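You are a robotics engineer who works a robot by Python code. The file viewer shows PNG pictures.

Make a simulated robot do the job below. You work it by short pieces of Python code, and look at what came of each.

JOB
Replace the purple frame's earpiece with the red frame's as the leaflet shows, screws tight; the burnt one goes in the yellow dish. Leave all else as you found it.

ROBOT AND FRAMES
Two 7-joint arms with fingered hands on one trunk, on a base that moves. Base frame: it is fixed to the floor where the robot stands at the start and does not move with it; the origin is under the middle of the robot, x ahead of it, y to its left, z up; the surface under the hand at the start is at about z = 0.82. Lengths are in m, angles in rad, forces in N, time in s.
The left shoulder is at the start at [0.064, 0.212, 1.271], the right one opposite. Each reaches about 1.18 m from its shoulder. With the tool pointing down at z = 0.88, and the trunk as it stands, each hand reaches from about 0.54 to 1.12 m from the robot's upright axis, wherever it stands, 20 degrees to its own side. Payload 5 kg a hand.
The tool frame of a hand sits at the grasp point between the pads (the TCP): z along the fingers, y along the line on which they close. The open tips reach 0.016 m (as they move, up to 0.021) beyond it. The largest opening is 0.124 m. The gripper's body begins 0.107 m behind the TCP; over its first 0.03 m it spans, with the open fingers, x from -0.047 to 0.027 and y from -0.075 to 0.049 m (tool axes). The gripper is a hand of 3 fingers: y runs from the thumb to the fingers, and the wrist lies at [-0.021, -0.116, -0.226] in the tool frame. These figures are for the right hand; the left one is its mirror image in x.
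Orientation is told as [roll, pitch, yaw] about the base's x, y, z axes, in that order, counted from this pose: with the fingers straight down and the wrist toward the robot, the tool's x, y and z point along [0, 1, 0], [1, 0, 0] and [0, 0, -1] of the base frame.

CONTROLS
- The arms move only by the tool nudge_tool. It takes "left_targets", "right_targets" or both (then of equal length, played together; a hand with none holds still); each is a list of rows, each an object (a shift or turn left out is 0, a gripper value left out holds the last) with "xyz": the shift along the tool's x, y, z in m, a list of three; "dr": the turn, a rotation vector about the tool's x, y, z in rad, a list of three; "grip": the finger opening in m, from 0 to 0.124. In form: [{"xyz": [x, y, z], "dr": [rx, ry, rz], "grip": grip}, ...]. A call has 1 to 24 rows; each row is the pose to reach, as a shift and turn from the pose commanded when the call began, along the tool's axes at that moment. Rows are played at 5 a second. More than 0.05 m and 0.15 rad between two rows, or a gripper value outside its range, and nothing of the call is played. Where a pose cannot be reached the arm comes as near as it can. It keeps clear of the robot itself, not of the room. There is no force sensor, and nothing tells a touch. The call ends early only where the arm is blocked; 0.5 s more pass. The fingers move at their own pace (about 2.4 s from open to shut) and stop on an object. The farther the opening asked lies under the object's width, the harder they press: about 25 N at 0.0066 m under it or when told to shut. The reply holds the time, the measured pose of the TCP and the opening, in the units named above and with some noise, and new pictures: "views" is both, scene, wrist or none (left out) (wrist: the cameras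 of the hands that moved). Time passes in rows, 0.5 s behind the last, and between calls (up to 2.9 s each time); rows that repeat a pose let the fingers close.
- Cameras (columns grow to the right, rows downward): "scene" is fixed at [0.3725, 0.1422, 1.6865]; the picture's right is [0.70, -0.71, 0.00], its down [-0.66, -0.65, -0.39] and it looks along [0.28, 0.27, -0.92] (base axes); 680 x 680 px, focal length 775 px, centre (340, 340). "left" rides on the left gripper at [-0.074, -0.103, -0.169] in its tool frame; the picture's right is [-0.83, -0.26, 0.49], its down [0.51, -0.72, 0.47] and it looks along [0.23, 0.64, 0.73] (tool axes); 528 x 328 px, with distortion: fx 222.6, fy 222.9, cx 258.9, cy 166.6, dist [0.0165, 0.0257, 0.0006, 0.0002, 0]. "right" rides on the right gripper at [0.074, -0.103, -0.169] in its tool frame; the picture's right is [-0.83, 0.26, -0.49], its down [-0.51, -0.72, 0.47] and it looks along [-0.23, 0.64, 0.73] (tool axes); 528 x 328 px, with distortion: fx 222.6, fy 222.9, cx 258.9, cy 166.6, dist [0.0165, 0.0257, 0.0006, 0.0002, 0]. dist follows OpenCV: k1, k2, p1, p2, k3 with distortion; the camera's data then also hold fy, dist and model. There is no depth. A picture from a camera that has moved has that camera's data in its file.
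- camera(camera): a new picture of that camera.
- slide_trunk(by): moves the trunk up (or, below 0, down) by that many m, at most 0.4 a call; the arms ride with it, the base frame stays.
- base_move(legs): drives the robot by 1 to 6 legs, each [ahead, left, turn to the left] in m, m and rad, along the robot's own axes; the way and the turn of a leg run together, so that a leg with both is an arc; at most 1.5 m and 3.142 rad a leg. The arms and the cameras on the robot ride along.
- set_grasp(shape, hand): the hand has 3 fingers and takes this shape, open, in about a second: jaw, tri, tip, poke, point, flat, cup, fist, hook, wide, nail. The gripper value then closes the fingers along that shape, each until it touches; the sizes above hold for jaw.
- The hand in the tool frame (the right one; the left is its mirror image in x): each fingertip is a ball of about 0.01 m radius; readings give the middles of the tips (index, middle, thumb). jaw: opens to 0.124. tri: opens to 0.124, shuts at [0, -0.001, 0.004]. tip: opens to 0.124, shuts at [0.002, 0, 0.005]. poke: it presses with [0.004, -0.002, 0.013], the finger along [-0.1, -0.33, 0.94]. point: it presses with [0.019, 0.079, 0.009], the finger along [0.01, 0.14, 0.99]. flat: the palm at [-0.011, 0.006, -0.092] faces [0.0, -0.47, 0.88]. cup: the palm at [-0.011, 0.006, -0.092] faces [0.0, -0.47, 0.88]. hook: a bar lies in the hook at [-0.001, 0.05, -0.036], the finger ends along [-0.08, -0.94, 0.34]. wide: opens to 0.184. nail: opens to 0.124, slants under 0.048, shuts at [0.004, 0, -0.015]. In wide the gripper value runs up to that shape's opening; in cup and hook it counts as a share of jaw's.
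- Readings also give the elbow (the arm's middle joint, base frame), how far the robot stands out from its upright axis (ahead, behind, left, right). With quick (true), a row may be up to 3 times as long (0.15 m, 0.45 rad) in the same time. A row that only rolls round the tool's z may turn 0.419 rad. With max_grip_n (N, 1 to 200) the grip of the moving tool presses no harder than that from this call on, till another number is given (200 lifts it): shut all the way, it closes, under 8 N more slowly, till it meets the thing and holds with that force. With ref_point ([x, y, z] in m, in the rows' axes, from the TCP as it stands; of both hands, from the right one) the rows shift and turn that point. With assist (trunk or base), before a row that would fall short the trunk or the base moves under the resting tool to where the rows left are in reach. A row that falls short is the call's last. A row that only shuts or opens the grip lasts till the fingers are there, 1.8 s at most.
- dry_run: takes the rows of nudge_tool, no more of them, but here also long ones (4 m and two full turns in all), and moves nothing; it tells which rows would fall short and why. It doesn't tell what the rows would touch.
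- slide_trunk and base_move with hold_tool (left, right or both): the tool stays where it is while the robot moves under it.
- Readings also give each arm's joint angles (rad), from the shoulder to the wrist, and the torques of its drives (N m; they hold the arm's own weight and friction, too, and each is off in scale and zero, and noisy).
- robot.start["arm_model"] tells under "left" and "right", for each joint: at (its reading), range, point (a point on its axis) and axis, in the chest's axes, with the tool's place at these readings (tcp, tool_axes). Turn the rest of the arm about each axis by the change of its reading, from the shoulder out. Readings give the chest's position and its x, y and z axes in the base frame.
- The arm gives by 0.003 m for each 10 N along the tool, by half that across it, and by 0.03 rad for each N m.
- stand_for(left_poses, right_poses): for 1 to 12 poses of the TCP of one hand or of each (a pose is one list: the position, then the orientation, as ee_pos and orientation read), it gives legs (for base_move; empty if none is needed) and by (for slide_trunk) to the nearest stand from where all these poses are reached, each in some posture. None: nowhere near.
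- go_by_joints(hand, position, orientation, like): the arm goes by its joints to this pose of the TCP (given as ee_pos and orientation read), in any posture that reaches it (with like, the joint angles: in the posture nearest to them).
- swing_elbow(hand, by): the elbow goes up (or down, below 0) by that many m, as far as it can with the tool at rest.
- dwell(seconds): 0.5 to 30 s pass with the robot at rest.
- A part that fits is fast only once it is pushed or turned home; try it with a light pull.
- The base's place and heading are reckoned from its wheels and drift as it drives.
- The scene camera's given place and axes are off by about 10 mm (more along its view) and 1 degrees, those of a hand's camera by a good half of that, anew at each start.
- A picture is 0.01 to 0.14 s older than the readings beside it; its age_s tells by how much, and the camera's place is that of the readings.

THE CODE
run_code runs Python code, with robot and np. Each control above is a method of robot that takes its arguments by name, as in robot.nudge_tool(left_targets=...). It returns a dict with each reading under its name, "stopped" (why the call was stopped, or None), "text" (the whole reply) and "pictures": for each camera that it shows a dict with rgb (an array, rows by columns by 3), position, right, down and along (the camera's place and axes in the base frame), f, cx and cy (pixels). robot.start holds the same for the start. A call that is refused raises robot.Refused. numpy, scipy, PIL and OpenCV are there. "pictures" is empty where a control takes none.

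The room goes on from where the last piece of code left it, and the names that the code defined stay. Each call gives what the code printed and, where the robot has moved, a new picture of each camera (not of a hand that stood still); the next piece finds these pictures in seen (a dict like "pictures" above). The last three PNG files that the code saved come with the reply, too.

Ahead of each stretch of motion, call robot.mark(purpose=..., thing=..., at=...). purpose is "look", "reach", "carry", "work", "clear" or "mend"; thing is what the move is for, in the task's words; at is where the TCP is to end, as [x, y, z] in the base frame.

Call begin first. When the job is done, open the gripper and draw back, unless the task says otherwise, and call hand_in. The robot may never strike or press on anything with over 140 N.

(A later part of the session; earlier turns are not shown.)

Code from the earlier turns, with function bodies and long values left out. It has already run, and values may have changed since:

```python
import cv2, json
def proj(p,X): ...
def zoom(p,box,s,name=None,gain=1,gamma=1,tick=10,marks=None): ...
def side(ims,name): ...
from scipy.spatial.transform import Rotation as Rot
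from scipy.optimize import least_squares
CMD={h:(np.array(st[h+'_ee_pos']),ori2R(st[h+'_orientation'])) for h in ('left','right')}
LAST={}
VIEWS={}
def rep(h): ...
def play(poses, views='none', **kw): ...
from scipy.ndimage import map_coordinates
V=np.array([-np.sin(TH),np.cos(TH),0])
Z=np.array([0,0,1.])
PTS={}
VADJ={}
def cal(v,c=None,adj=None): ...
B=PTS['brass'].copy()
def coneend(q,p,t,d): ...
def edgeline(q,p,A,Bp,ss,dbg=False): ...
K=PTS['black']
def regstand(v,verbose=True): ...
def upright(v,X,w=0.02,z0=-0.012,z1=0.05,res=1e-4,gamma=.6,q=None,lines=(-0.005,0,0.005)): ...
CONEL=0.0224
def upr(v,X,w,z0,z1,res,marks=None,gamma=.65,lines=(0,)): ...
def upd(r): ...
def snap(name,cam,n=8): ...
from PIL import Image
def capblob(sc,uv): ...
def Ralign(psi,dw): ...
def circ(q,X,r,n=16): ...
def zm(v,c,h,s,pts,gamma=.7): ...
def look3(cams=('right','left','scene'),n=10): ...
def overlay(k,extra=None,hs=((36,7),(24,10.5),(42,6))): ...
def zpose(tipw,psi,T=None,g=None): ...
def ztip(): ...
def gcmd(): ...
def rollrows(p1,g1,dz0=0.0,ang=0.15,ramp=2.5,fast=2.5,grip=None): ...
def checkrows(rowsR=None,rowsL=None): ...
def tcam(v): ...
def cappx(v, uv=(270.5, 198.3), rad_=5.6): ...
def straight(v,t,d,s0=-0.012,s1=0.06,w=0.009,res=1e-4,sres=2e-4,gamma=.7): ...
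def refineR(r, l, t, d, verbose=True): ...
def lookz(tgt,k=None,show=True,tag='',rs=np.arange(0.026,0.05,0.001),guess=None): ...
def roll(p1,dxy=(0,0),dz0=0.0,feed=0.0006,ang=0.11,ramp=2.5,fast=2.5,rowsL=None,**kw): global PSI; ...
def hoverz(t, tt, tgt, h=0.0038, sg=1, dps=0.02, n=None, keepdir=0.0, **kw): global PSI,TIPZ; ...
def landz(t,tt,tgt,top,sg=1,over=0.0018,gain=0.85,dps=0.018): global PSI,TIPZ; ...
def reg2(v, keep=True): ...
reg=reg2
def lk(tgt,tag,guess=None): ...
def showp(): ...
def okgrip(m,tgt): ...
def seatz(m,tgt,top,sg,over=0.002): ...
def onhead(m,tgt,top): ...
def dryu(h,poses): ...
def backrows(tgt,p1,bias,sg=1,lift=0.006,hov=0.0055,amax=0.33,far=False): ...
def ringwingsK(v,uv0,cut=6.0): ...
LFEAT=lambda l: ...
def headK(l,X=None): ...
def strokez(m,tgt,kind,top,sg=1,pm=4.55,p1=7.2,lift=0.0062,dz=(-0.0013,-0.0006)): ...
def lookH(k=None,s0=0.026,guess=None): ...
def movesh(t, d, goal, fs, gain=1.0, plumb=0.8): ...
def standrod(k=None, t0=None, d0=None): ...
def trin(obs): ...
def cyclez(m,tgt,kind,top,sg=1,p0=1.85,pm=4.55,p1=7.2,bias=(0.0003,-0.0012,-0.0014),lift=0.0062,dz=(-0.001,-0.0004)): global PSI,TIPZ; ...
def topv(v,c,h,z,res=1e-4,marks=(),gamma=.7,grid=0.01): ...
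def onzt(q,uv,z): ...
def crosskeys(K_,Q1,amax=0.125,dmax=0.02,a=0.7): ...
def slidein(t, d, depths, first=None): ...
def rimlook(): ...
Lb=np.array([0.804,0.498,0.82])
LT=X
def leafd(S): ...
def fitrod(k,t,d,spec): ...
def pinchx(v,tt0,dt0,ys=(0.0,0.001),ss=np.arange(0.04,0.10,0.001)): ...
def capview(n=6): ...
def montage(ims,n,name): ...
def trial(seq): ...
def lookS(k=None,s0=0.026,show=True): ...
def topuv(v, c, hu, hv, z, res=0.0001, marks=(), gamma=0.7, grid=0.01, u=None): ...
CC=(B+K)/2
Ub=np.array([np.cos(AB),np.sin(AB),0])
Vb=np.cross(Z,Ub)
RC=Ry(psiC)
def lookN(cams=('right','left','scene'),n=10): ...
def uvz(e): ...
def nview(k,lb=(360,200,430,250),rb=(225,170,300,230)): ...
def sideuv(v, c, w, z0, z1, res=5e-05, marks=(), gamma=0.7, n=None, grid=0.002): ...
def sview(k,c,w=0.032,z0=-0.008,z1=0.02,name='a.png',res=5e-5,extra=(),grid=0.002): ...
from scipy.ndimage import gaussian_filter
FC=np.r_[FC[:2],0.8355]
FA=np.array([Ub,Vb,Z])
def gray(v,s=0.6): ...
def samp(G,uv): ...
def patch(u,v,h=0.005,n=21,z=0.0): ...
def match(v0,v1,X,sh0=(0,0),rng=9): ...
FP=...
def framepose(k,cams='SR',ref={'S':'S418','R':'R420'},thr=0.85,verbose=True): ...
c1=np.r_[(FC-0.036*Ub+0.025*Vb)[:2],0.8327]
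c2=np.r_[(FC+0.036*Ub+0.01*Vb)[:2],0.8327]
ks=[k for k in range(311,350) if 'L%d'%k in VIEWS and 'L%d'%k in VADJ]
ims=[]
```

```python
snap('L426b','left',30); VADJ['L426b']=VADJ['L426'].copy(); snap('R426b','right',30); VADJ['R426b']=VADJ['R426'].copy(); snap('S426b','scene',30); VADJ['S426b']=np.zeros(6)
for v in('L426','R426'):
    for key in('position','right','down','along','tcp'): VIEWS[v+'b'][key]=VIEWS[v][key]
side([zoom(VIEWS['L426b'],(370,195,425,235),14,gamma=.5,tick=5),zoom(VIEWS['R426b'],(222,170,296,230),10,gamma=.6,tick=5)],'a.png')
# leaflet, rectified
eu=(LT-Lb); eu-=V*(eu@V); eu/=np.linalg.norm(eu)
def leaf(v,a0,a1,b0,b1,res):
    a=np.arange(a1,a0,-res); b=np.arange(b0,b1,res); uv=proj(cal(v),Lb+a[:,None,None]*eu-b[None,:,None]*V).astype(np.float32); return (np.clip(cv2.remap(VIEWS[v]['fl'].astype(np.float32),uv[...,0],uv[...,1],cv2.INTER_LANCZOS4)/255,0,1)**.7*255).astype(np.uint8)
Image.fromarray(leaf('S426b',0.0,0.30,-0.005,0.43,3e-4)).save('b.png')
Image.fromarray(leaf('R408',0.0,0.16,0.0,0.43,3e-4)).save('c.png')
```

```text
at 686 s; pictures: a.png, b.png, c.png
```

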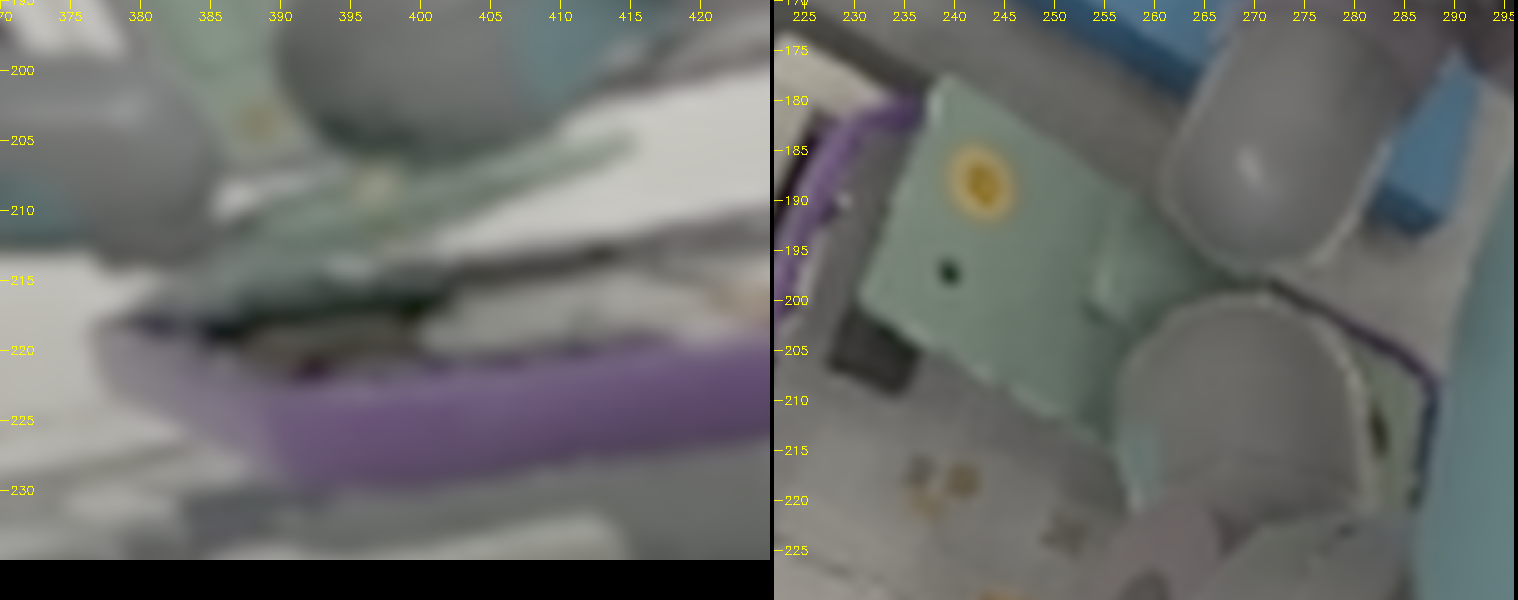

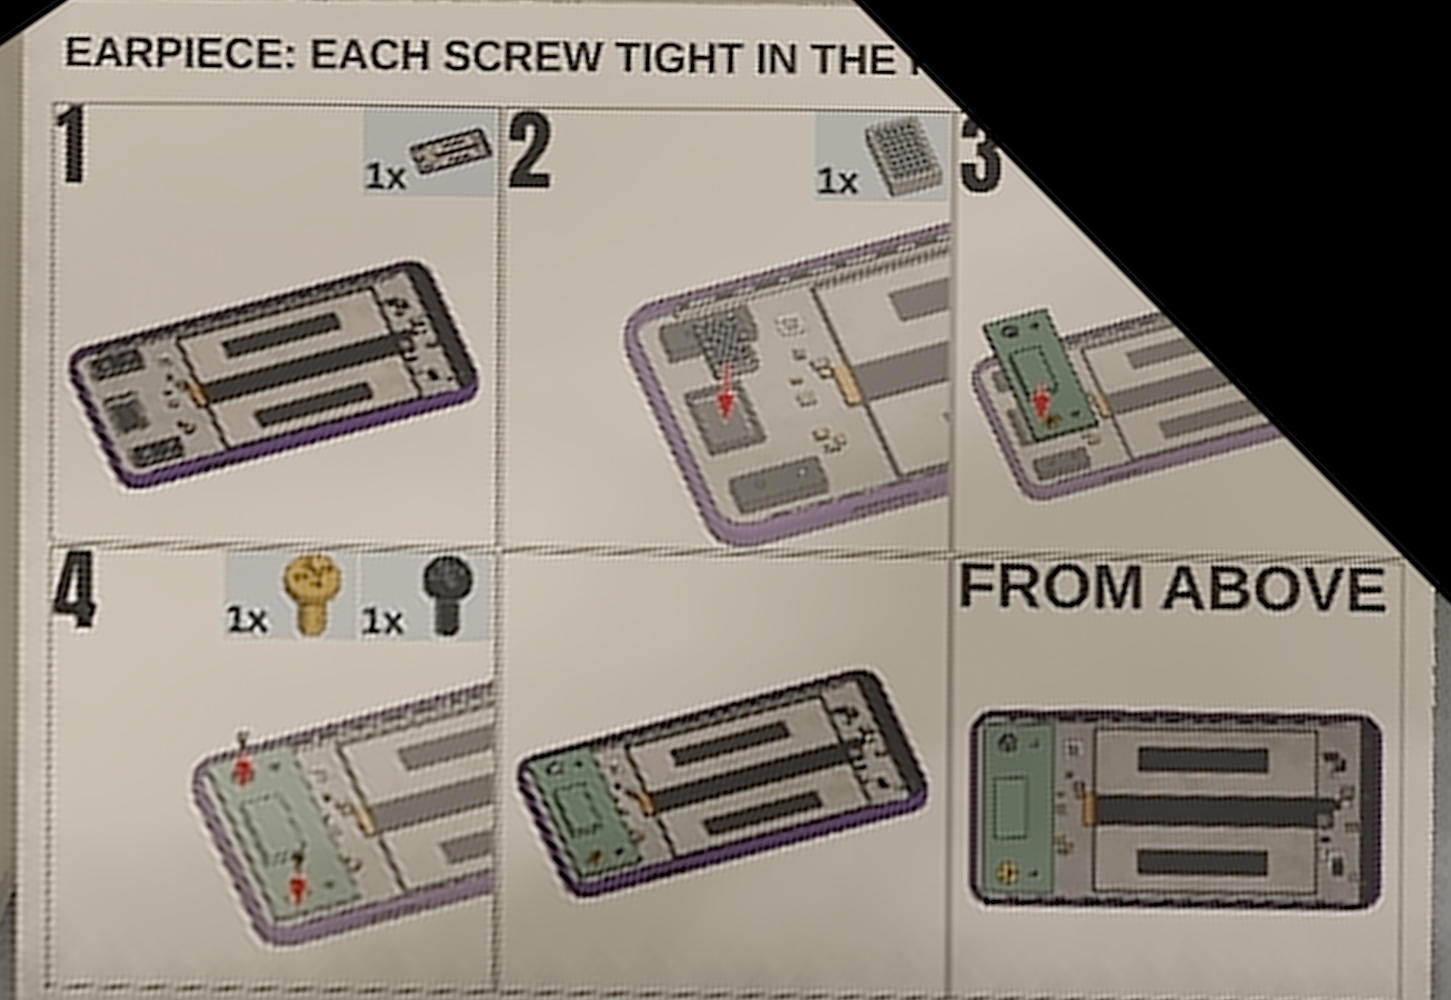

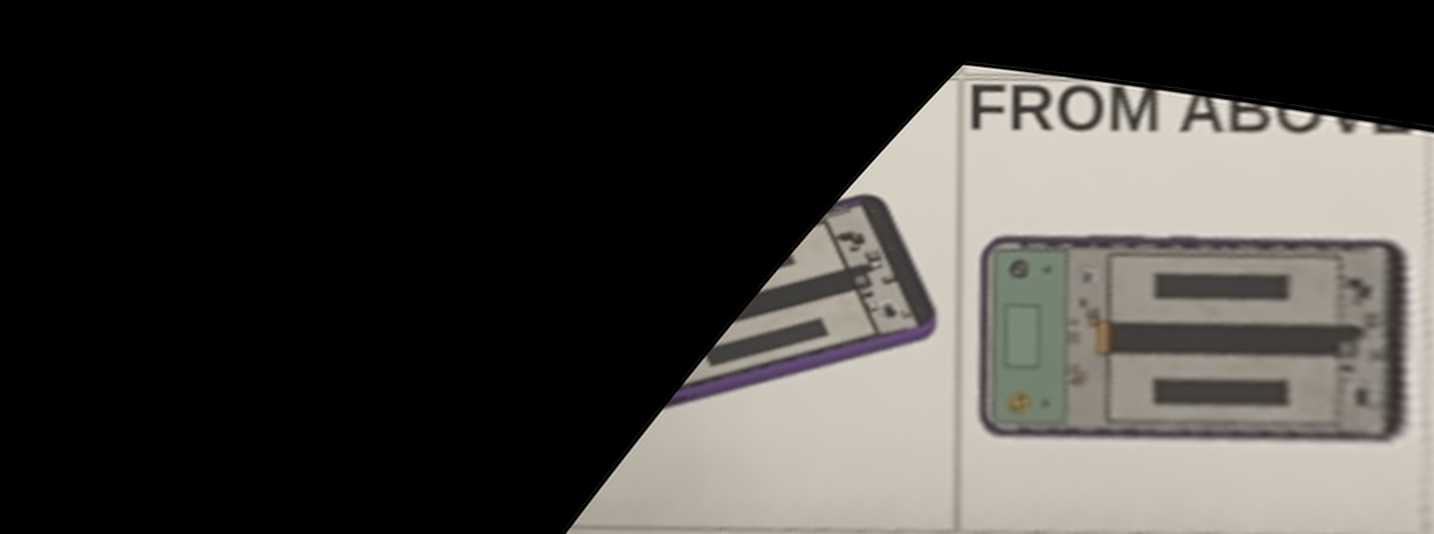

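```python
def wallpts(l):
    # pixels on the middle of the near wall (by its purple) and on the top edge of the far wall
    q=cal(l); f=VIEWS[l]['fl']; Y=f.mean(2); pu=((f[...,0]+f[...,2])/2-f[...,1])/(Y+15); zs=np.arange(-0.002,0.024,0.0001); near=[]; far=[]
    for v in (0.055,0.02,0.0,-0.02):
        X=FC-0.036*Ub+(v+np.linspace(-0.003,0.003,7))[None,:,None]*Vb+(zs-0.0028)[:,None,None]*Z; p=samp(pu,proj(q,X)).mean(1); w=np.clip((p/p.max()-0.35)/0.3,0,1); z=(w*zs).sum()/w.sum()
        near.append((v,z,proj(q,FC-0.036*Ub+v*Vb+(z-0.0028)*Z)))
    for v in (0.02,0.0,-0.02):
        X=FC+0.036*Ub+(v+np.linspace(-0.003,0.003,7))[None,:,None]*Vb+(zs-0.0028)[:,None,None]*Z; p=samp(Y,proj(q,X)).mean(1); i=np.argmax(np.gradient(gaussian_filter(p,4))*(zs>0.006)); far.append((v,zs[i],proj(q,FC+0.036*Ub+v*Vb+(zs[i]-0.0028)*Z)))
    return near,far
N0,F0=wallpts('L422'); print([round(x[1]*1e3,1) for x in N0+F0])
def Tf(x,X): return FC+(X-FC)@Rot.from_rotvec(x[3:]@FA).as_matrix().T+x[:3]@FA
def framepose(k,cams='S',ref={'S':'S418','R':'R420'},thr=0.9,verbose=False,useL=True,usefar=(0,1,2)):
    obs=[]
    for c in cams:
        v='%s%d'%(c,k)
        for u_,v_,z_ in FP:
            X=patch(u_,v_,0.0065 if z_==0 else 0.004,z=z_); p=proj(cal(v),X.mean(0)); p0=proj(cal(ref[c]),X.mean(0))
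            if c=='R' and not(8<p[1]<316 and 8<p0[1]<316): continue
            uv,s,sh=match(ref[c],v,X)
            if s>thr: obs.append((v,X.mean(0),uv,s,sh))
    LN=[]
    if useL:
        l='L%d'%k; q=cal(l); N1,F1=wallpts(l); print('walls',[round((a[1]-b[1])*1e3,1) for a,b in zip(N1+F1,N0+F0)])
        for sg,A1,A0 in((-1,N1,N0),(1,[F1[i] for i in usefar],[F0[i] for i in usefar])):
            for a,b in zip(A1,A0): X=FC+sg*0.036*Ub+b[0]*Vb+(b[1]-0.0028)*Z; LN.append((X,a[2]))
    def lres(x):
        o=[]
        for X,uv in LN: a,b=proj(q,Tf(x,np.array([X-0.01*Vb,X+0.01*Vb]))); t=(b-a)/np.linalg.norm(b-a); o.append((uv-a)@np.array([-t[1],t[0]]))
        return np.array(o)
    s=least_squares(lambda x:np.r_[np.concatenate([proj(cal(v),Tf(x,X))-uv for v,X,uv,_,_ in obs])/0.15,lres(x)/0.2,x/np.array([.02]*3+[.2]*3)],np.zeros(6),x_scale=[1e-3]*3+[1e-2]*3,loss='soft_l1')
    if verbose:
        for i,o in enumerate(obs): print(o[0],uvz(o[1]-FC),'%.2f'%o[3],np.round(o[4],1),np.round(s.fun[2*i:2*i+2]*0.15,2))
    print('n',len(obs),'rms %.2f'%np.sqrt((s.fun[:-6]**2).mean()),'shift',np.round(s.x[:3]*1e3,1),'rot(U,V,z)',np.round(s.x[3:],3))
    print('  '+'  '.join('%s %s'%(nm,np.round(uvz(Tf(s.x,X)-X),1).tolist()) for nm,X in [(nm,FC+a*0.036*Ub+(0.001+b*0.075)*Vb+[0,0,-0.0028]) for nm,a,b in(('near-top',-1,1),('far-top',1,1),('near-bot',-1,-1),('far-bot',1,-1))]))
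    return s.x
x=framepose(426); VADJ['L425']=VADJ['L426'].copy(); VADJ['S425']=np.zeros(6); x=framepose(425); x=framepose(424); x=framepose(423)
```

```text
[np.float64(4.0), np.float64(3.7), np.float64(3.7), np.float64(3.8), np.float64(8.4), np.float64(8.5), np.float64(8.4)]
walls [np.float64(8.0), np.float64(5.5), np.float64(4.4), np.float64(3.3), np.float64(10.0), np.float64(8.6), np.float64(7.5)]
n 9 rms 0.48 shift [2.5 0.9 6.5] rot(U,V,z) [ 0.064 -0.061  0.024]
  near-top [0.8, 0.1, 9.1]  far-top [0.6, 1.7, 13.6]  near-bot [4.6, 0.5, -0.4]  far-bot [4.5, 2.0, 4.1]
walls [np.float64(0.2), np.float64(0.1), np.float64(0.1), np.float64(0.1), np.float64(0.1), np.float64(0.0), np.float64(0.4)]
n 9 rms 0.58 shift [-0.3  0.1  0.2] rot(U,V,z) [ 0.    -0.    -0.002]
  near-top [-0.2, 0.1, 0.2]  far-top [-0.2, 0.0, 0.2]  near-bot [-0.4, 0.1, 0.2]  far-bot [-0.4, 0.0, 0.2]
walls [np.float64(0.0), np.float64(0.1), np.float64(0.0), np.float64(0.0), np.float64(0.0), np.float64(0.0), np.float64(0.0)]
n 9 rms 0.62 shift [ 0.1 -0.8  0. ] rot(U,V,z) [-0.     0.     0.003]
  near-top [-0.1, -0.9, 0.0]  far-top [-0.1, -0.7, 0.0]  near-bot [0.3, -0.9, 0.1]  far-bot [0.3, -0.7, 0.0]
walls [np.float64(0.1), np.float64(0.0), np.float64(0.1), np.float64(0.0), np.float64(0.0), np.float64(0.0), np.float64(0.0)]
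n 9 rms 0.20 shift [ 0. -0.  0.] rot(U,V,z) [-0.     0.001 -0.   ]
  near-top [0.0, -0.0, 0.0]  far-top [0.0, -0.0, -0.0]  near-bot [-0.0, -0.0, 0.1]  far-bot [-0.0, -0.0, 0.0]
at 686 s; pictures: none, as the robot has not moved
```

```python
robot.mark(purpose='mend',thing='purple frame',at=[float(x) for x in CMD['right'][0]-[0,0,0.0095]])
P0=CMD['right'][0]; e=-0.0005*Vb-0.0003*Ub
r=play({'right':[(P0+e*min(1,z/0.003)+[0,0,-z],RC,None) for z in(0.001,0.003,0.005,0.007)]}); rep('right')
def lookF(n=12,**kw):
    k=look3(n=n); VADJ['R%d'%k]=VADJ['R423'].copy(); VADJ['S%d'%k]=np.zeros(6); VADJ['L%d'%k]=VADJ['L422'].copy(); regstand('L%d'%k,False); print(k,LAST['right_fingertips']); x=framepose(k,**kw); return k,x
k,x=lookF(); side([zoom(VIEWS['L%d'%k],(370,200,425,240),14,gamma=.5,tick=5),zoom(VIEWS['R%d'%k],(222,170,296,230),10,gamma=.6,tick=5)],'a.png')
```

```text
right t 687.2 pos [0.5626 0.2866 0.8464] ori [-0.002, -0.004, 1.383] err mm [ 1.9 -2.  -0.4] rot mrad [ 4. -3. -1.] gap 0.0047 elbow [0.4881, -0.2447, 1.2188] 
   q [1.936, 0.204, -1.892, 1.649, -1.775, 0.6, -2.979] tau [43.75, -0.11, 19.85, 0.67, 0.09, -0.93, 0.34] stopped None
427 [[0.0062, 0.0117, -0.0144], [-0.0133, -0.0017, -0.0708], [0.0024, -0.0152, -0.0155]]
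walls [np.float64(1.7), np.float64(1.0), np.float64(0.9), np.float64(0.7), np.float64(4.8), np.float64(4.6), np.float64(4.7)]
n 9 rms 0.61 shift [ 1.7 -0.1  2.7] rot(U,V,z) [ 0.015 -0.054  0.027]
  near-top [-0.1, -1.0, 1.8]  far-top [-0.3, 0.9, 5.7]  near-bot [3.9, -0.9, -0.3]  far-bot [3.8, 1.0, 3.6]
at 687 s; pictures: scene, right, a.png
```

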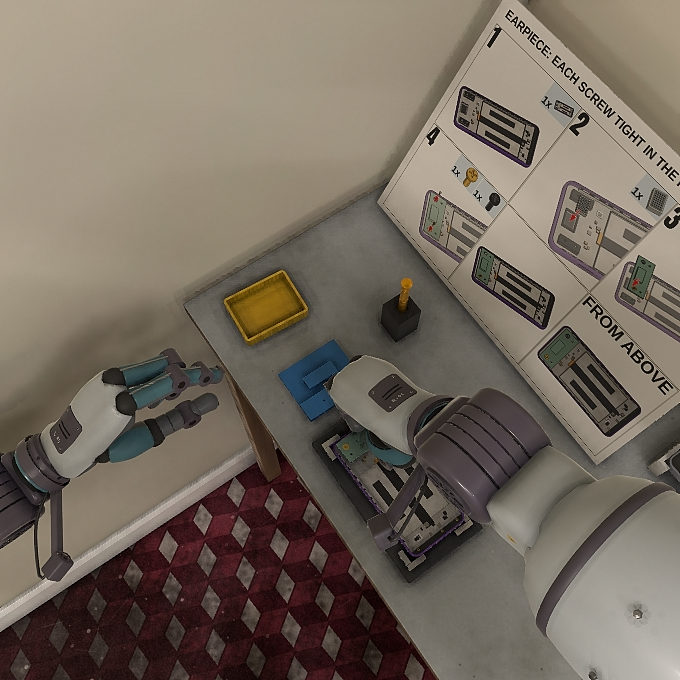

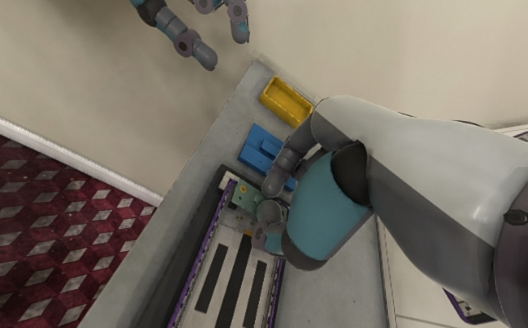

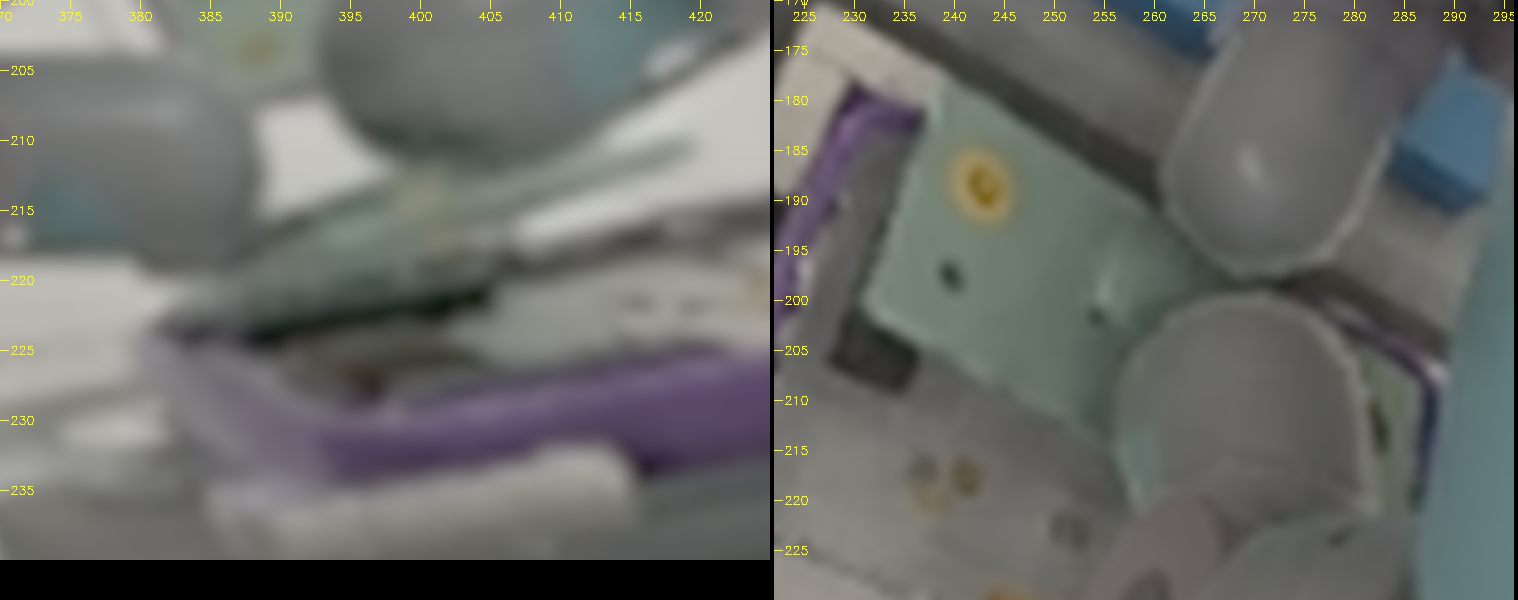

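```python
def Cm(u,v,z=0): return CC+u*1e-3*Ub+v*1e-3*Vb+z*1e-3*Z
side([topuv('R390',CC-0.0035*Vb,0.036,0.018,0.8417,8e-5,u=Ub,grid=0.005,marks=[Cm(a,b) for a in(-31,31) for b in(9.4,-16.7)]),zoom(VIEWS['S427'],(330,425,375,465),14,gamma=.7,tick=5)],'b.png')
def Tc(x,X): return CC+(X-CC)@Rot.from_rotvec(x[3:]@FA).as_matrix().T+x[:3]@FA
def coverfit(obs,x0=None):
    s=least_squares(lambda x:np.concatenate([(proj(cal(v),Tc(x,Cm(*p)))-uv)*w for v,p,uv,w in obs]),np.zeros(6) if x0 is None else x0,x_scale=[1e-3]*3+[1e-2]*3)
    print('cover',np.round(s.x[:3]*1e3,1),np.round(s.x[3:],3),np.round(s.fun,1).tolist()); return s.x
ob=[('R427',(-24,0),(242.8,188.6),1),('R427',(-24,-10),(239.7,197.5),1),('R427',(-31,9.4),(239.3,177.8),.7),('R427',(-31,-16.7),(230.5,200.4),.7),('L427',(-31,-16.7),(419.7,210.3),1),('L427',(31,9.4),(381.5,222),.5),('L427',(-24,0,0.6),(400,213.8),1)]
xc=coverfit(ob); print('at black',uvz(Tc(xc,Cm(24,0))-Tf(x,Cm(24,0))),'at brass',uvz(Tc(xc,Cm(-24,0))-Tf(x,Cm(-24,0))))
ol=np.array([Tc(xc,Cm(a,b,c)) for a in(-31,31) for b in(9.4,-16.7) for c in(0,-1.3)]+[Tc(xc,Cm(24+3.2*np.cos(t_),3.2*np.sin(t_))) for t_ in np.arange(8)*np.pi/4]+[Tc(xc,Cm(a,b,3)) for a in(-11,11) for b in(4.9,-7)])
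side([zoom(VIEWS['L427'],(370,200,425,240),14,gamma=.5,tick=5,marks=proj(cal('L427'),ol)),zoom(VIEWS['R427'],(222,170,296,230),10,gamma=.6,tick=5,marks=proj(cal('R427'),ol))],'a.png')
```

```text
cover [-0.4 -0.9 10.1] [0.01  0.134 0.03 ] [-0.2, 0.3, -0.3, 0.4, 0.2, -0.6, 0.2, 0.0, -0.2, -0.2, -0.1, -0.2, -0.2, 0.2]
at black [-0.21 -0.6   2.04] at brass [ 0.16 -0.79 11.06]
at 687 s; pictures: b.png, a.png
```

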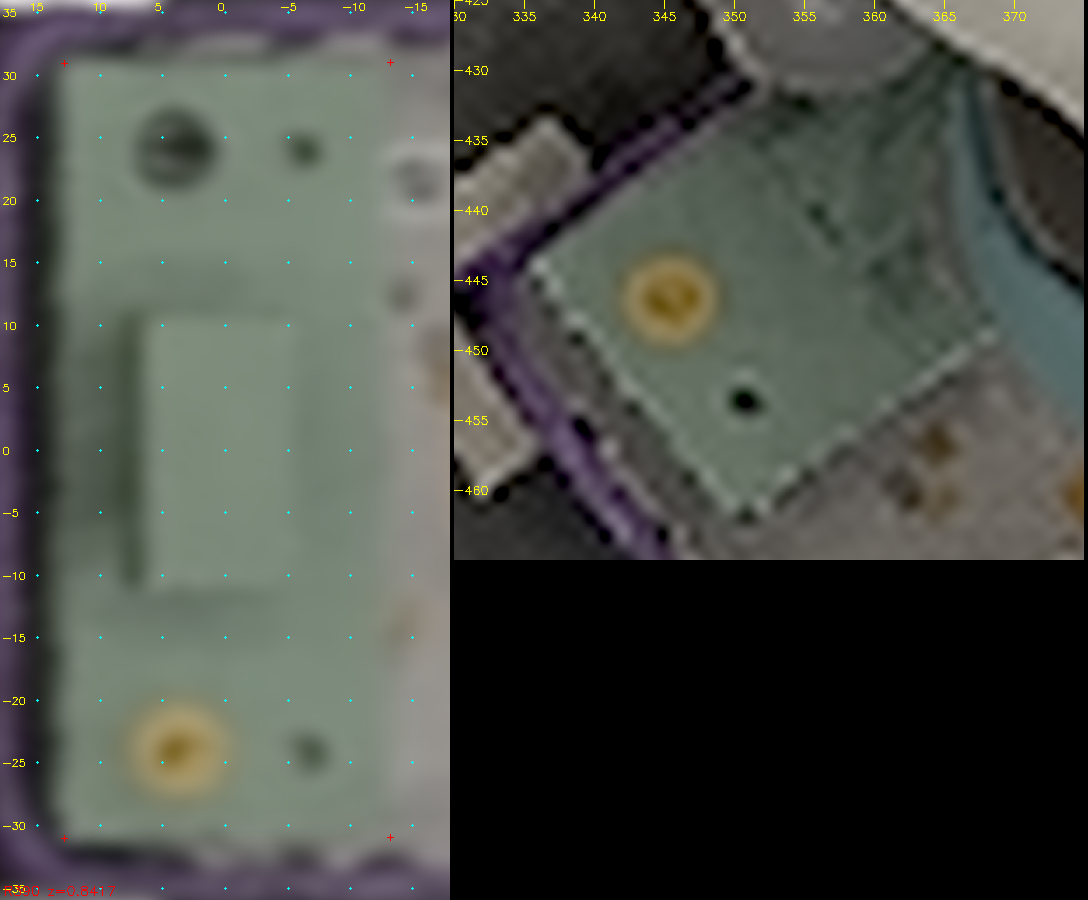

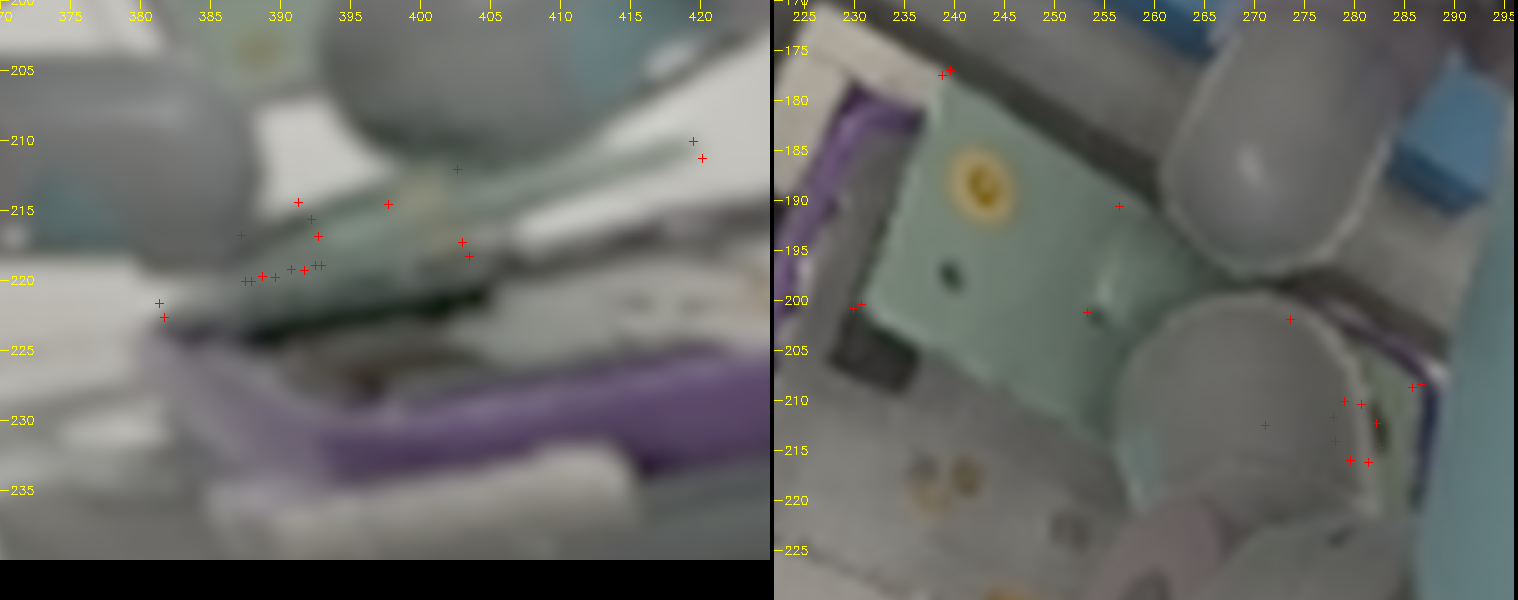

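```python
ims=[]
for k_ in (404,405,406,407,408,409,410,411,412,413,414):
    im=upright('L%d'%k_,K,w=0.0075,z0=0.0,z1=0.085,res=1.1e-4,gamma=.8,lines=()); im[:14]=0; cv2.putText(im,'%d %.2f'%(k_,VIEWS['L%d'%k_]['log']['right_orientation'][2]),(2,11),0,.45,(255,255,0),1); ims.append(im)
montage(ims,11,'a.png')
ims=[]
for k_ in (376,377,378,379,380,381,382,383,384,385,386):
    im=upright('L%d'%k_,K,w=0.0075,z0=0.0,z1=0.085,res=1.1e-4,gamma=.8,lines=()); im[:14]=0; cv2.putText(im,'%d %.2f'%(k_,VIEWS['L%d'%k_]['log']['right_orientation'][2]),(2,11),0,.45,(255,255,0),1); ims.append(im)
montage(ims,11,'b.png')
```

```text
Traceback (most recent call last):
  File "code415", line 3, in <module>
    im=upright('L%d'%k_,K,w=0.0075,z0=0.0,z1=0.085,res=1.1e-4,gamma=.8,lines=()); im[:14]=0; cv2.putText(im,'%d %.2f'%(k_,VIEWS['L%d'%k_]['log']['right_orientation'][2]),(2,11),0,.45,(255,255,0),1); ims.append(im)
  File "code131", line 8, in upright
    r0=int(round(z1/res)); im[r0,::4]=(0,255,255); cv2.putText(im,'%s right=(%.2f,%.2f)'%(v,n[0],n[1]),(3,12),0,.45,(255,0,0),1); return im
                           ~~^^^^^^^^
IndexError: index 773 is out of bounds for axis 0 with size 773
at 687 s; pictures: none, as the robot has not moved
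```

```python
for nm,kk in(('a.png',(404,405,406,407,408,409,410,411,412,413,414)),('b.png',(376,377,378,379,380,381,382,383,384,385,386))):
    ims=[]
    for k_ in kk:
        im=upright('L%d'%k_,K,w=0.0075,z0=-0.001,z1=0.085,res=1.1e-4,gamma=.8,lines=()); im[:14]=0; cv2.putText(im,'%d %.2f'%(k_,VIEWS['L%d'%k_]['log']['right_orientation'][2]),(2,11),0,.45,(255,255,0),1); ims.append(im)
    montage(ims,11,nm)
```

```text
at 687 s; pictures: a.png, b.png
```

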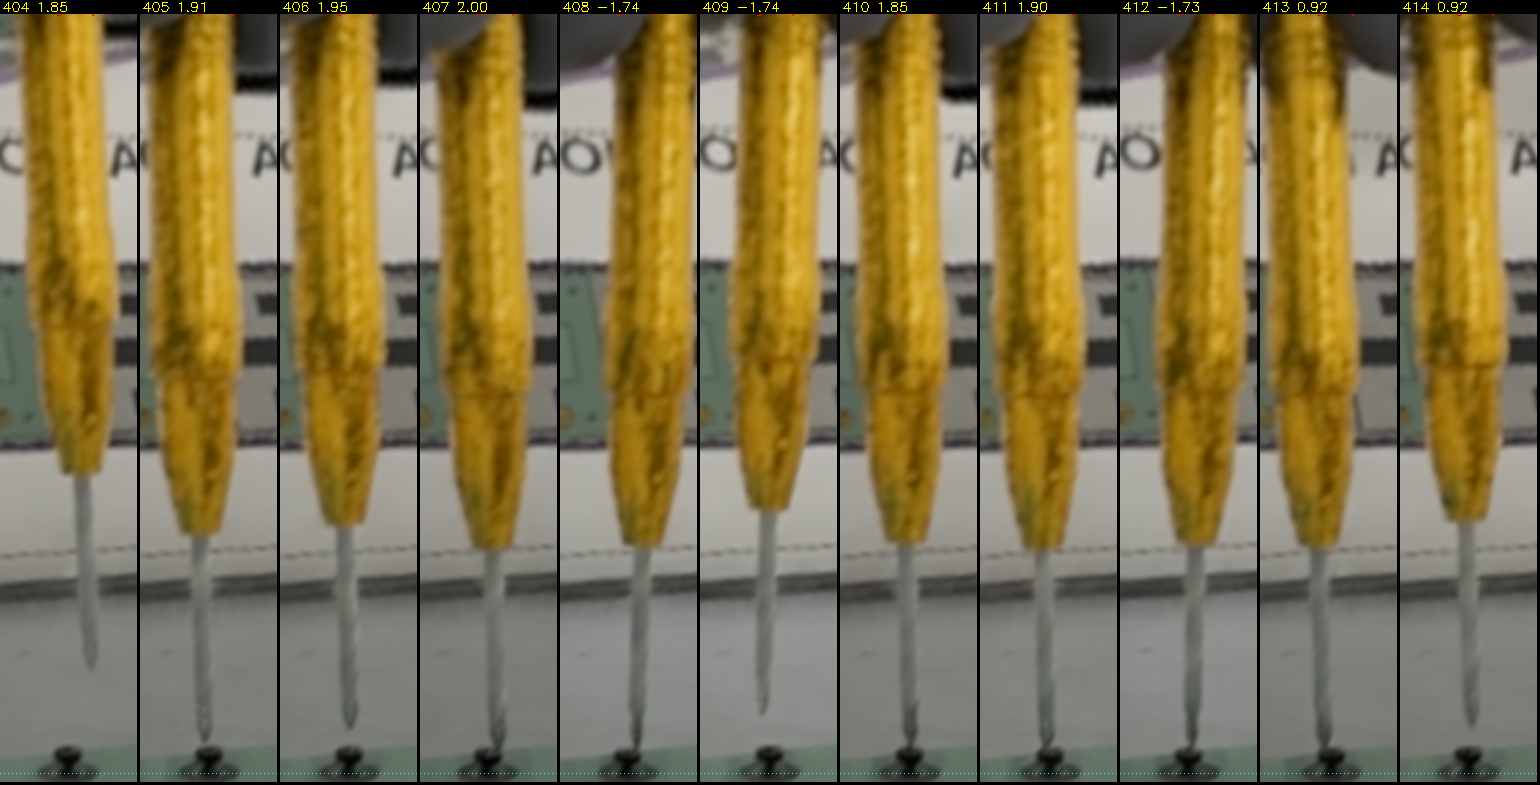

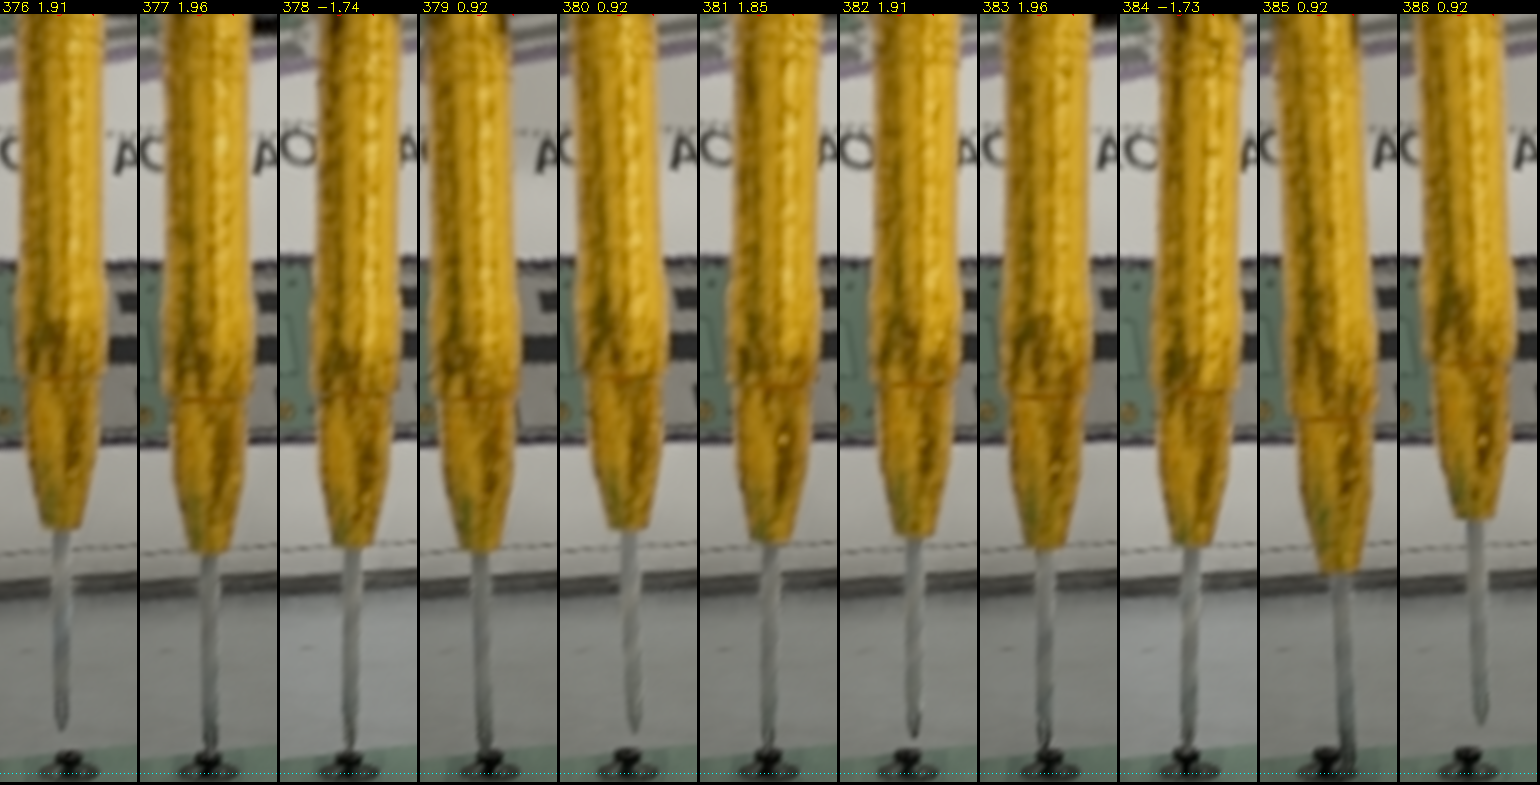

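```python
def rodtex(k_):
    l='L%d'%k_; q=cal(l); t=K+[0,0,0.004]; d=-Z.astype(float)
    for it in range(3):
        n,c=edgeline(q,VIEWS[l],t,t-d,np.arange(0.026,0.066,0.001)); a=t+n*(c-n@t); b=t-0.06*d; b=b+n*(c-n@b); d=(a-b)/np.linalg.norm(a-b); t=a; t=t-(coneend(q,VIEWS[l],t,d)-CONEL)*d
    ss=np.arange(0.070,0.024,-0.00015); xs=np.arange(-0.003,0.003,0.00015); n=n*np.sign(n[1]); uv=proj(q,t-ss[:,None,None]*d+xs[None,:,None]*n); g=map_coordinates(np.log(VIEWS[l]['fl'][...,:2].mean(2)+10),[uv[...,1],uv[...,0]],order=3)
    return g-gaussian_filter(g,(14,2))
kk=(376,377,378,379,380,381,382,383,384,386,404,405,406,407,408,409,410,411,412,413,414); TX={k_:rodtex(k_) for k_ in kk}
def ncc(a,b): return max(np.corrcoef(a[6:-6,4:-4].ravel(),b[6+i:b.shape[0]-6+i,4+j:b.shape[1]-4+j].ravel())[0,1] for i in range(-5,6) for j in range(-3,4))
print('    '+' '.join('%3d'%k_ for k_ in kk))
for a in kk: print(a,' '.join('%3d'%round(100*ncc(TX[a],TX[b])) for b in kk))
```

```text
376 377 378 379 380 381 382 383 384 386 404 405 406 407 408 409 410 411 412 413 414
376 100  37  64  58  34  21  36  20  23  25  32  44  57  31  42  22  49  27  27  52  50
377  37 100  38  41  25  28  35  39  38  35  28  30  50  56  22  27  30  36  35  48  25
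378  63  38 100  52  20  51  21  20  38  29  24  29  54  33  24  28  21  26  45  57  51
379  58  41  52 100  36  35  32  37  27  36  26  31  52  40  21  16  27  30  34  44  54
380  33  25  21  37 100  34  40  20  21  40  33  36  26  45  35  22  51  33  32  31  28
381  21  27  50  35  33 100  39  26  46  31  29  39  34  41  33  37  33  29  47  45  32
382  36  35  21  32  41  40 100  27  18  25  51  46  43  36  32  13  34  35  34  26  10
383  19  39  20  37  20  26  27 100  19  46  27  10  30  54  19  16  31  47  32  23  17
384  23  38  37  27  20  47  17  19 100  17  18  20  37  34  40  34  25   8  27  45  33
386  25  35  30  37  41  33  26  46  19 100  24  19  37  45  24  28  45  57  35  35  15
404  33  29  25  29  33  28  51  27  17  25 100  36  34  35  27  14  31  21  33  33  11
405  45  29  31  34  36  39  46  10  21  19  36 100  50  32  44  37  38  45  50  27  34
406  57  50  54  52  26  34  43  30  38  37  35  49 100  46  22  18  32  26  35  72  44
407  31  55  33  41  45  41  37  54  33  46  35  32  46 100  33  27  57  45  45  44  18
408  43  22  24  22  35  34  32  18  37  23  26  44  23  33 100  57  45  39  32  27  17
409  22  28  28  16  23  38  14  15  33  27  14  38  18  29  57 100  30  38  36  33  17
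410  49  31  20  27  52  32  35  33  25  44  31  38  32  58  45  31 100  43  34  36  16
411  27  37  26  31  33  28  34  47   9  58  22  44  27  45  40  39  43 100  49  33  12
412  28  35  44  35  34  48  34  32  26  34  33  51  35  45  33  36  36  48 100  42  30
413  52  48  57  45  30  45  27  24  45  35  33  28  72  44  27  33  36  34  42 100  37
414  50  24  51  53  27  31   9  18  33  11  11  32  44  18  16  16  14  10  30  37 100
at 687 s; pictures: none, as the robot has not moved
```

```python
P0=CMD['right'][0]; e=0.0006*Vb
r=play({'right':[(P0+e*min(1,z/0.004)+[0,0,-z],RC,None) for z in(0.001,0.0024,0.004,0.0054,0.0065)]}); rep('right')
k,x=lookF(); side([zoom(VIEWS['L%d'%k],(375,205,430,245),14,gamma=.5,tick=5),zoom(VIEWS['R%d'%k],(222,170,296,230),10,gamma=.6,tick=5)],'a.png')
```

```text
right t 688.5 pos [0.5622 0.287  0.8419] ori [-0.002, -0.006, 1.383] err mm [ 1.4 -2.2  1.6] rot mrad [ 6. -3. -1.] gap 0.0047 elbow [0.4867, -0.2427, 1.215] 
   q [1.929, 0.202, -1.895, 1.646, -1.784, 0.595, -2.979] tau [41.05, 0.04, 18.19, -0.26, 0.18, -0.88, 0.26] stopped None
428 [[0.0062, 0.0117, -0.0144], [-0.0133, -0.0017, -0.0708], [0.0025, -0.0145, -0.0164]]
walls [np.float64(0.7), np.float64(0.4), np.float64(0.5), np.float64(0.4), np.float64(4.9), np.float64(4.7), np.float64(5.0)]
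n 9 rms 0.86 shift [2.2 0.2 2.5] rot(U,V,z) [ 0.006 -0.064  0.027]
  near-top [0.4, -0.8, 0.6]  far-top [0.2, 1.1, 5.2]  near-bot [4.5, -0.8, -0.2]  far-bot [4.3, 1.2, 4.4]
at 689 s; pictures: scene, right, a.png
```

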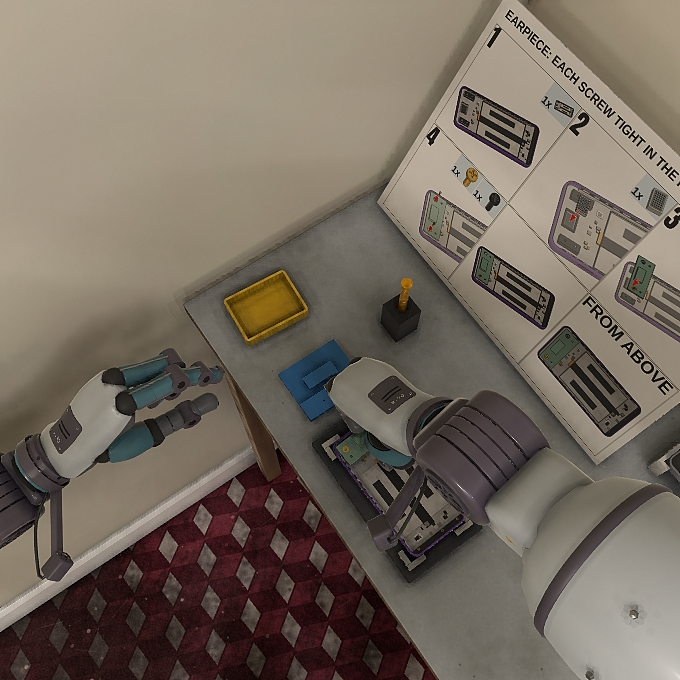

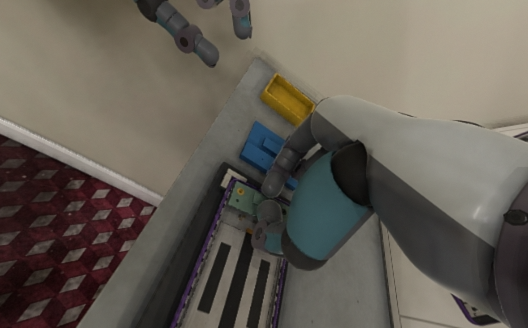

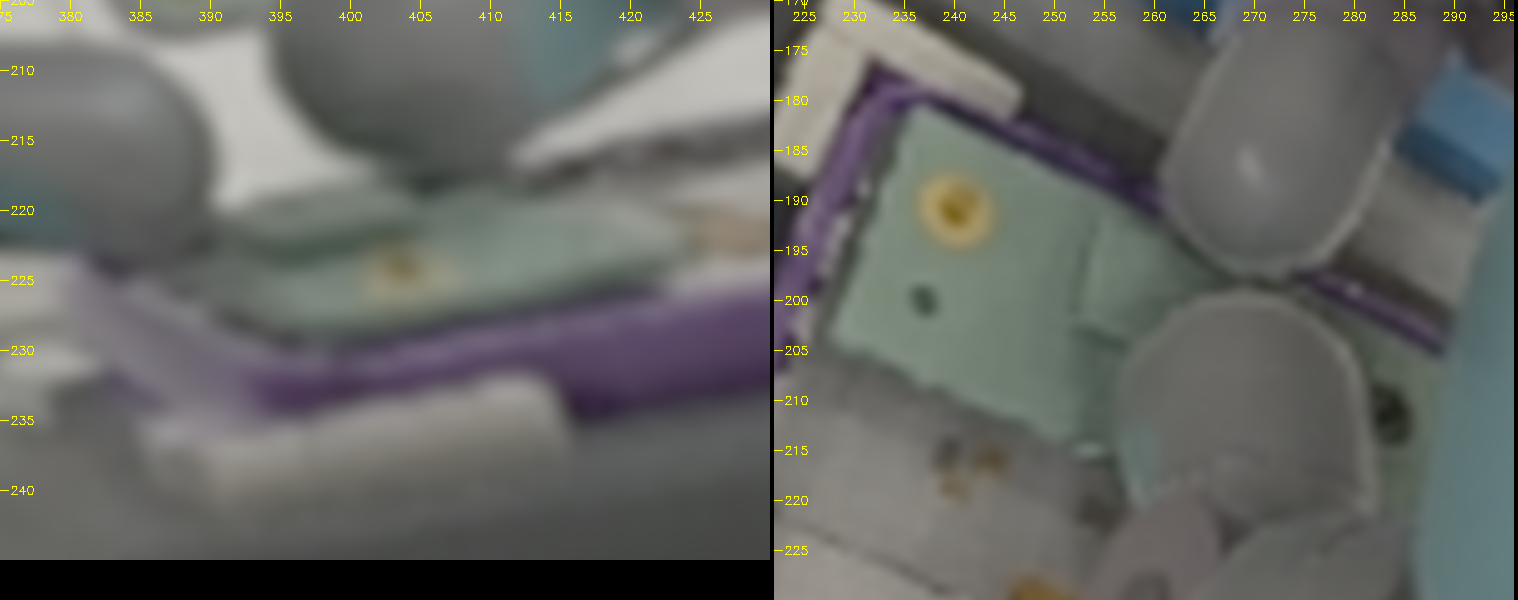

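```python
P0=CMD['right'][0]
r=play({'right':[(P0+[0,0,z],RC,None) for z in(0.0012,0.002,0.0027,0.0033,0.0039,0.0045,0.005,0.0055)]}); rep('right')
k,x=lookF(); side([zoom(VIEWS['L%d'%k],(375,205,430,245),14,gamma=.5,tick=5),zoom(VIEWS['R%d'%k],(222,170,296,230),10,gamma=.6,tick=5)],'a.png')
```

```text
right t 690.4 pos [0.5612 0.2879 0.8449] ori [-0.002, -0.004, 1.383] err mm [ 0.4 -1.3 -0.9] rot mrad [ 4. -3. -1.] gap 0.0045 elbow [0.4888, -0.2435, 1.2186] 
   q [1.934, 0.204, -1.892, 1.648, -1.778, 0.599, -2.981] tau [42.66, 1.11, 20.01, 1.07, 0.35, -1.04, 0.3] stopped None
429 [[0.0062, 0.0117, -0.0144], [-0.0133, -0.0017, -0.0708], [0.0025, -0.0145, -0.0164]]
walls [np.float64(2.9), np.float64(2.0), np.float64(1.7), np.float64(1.3), np.float64(5.8), np.float64(5.4), np.float64(5.2)]
n 9 rms 0.52 shift [2.  0.6 3.4] rot(U,V,z) [ 0.024 -0.054  0.023]
  near-top [0.4, -0.2, 3.3]  far-top [0.3, 1.4, 7.2]  near-bot [3.9, -0.1, -0.3]  far-bot [3.8, 1.5, 3.7]
at 690 s; pictures: scene, right, a.png
```

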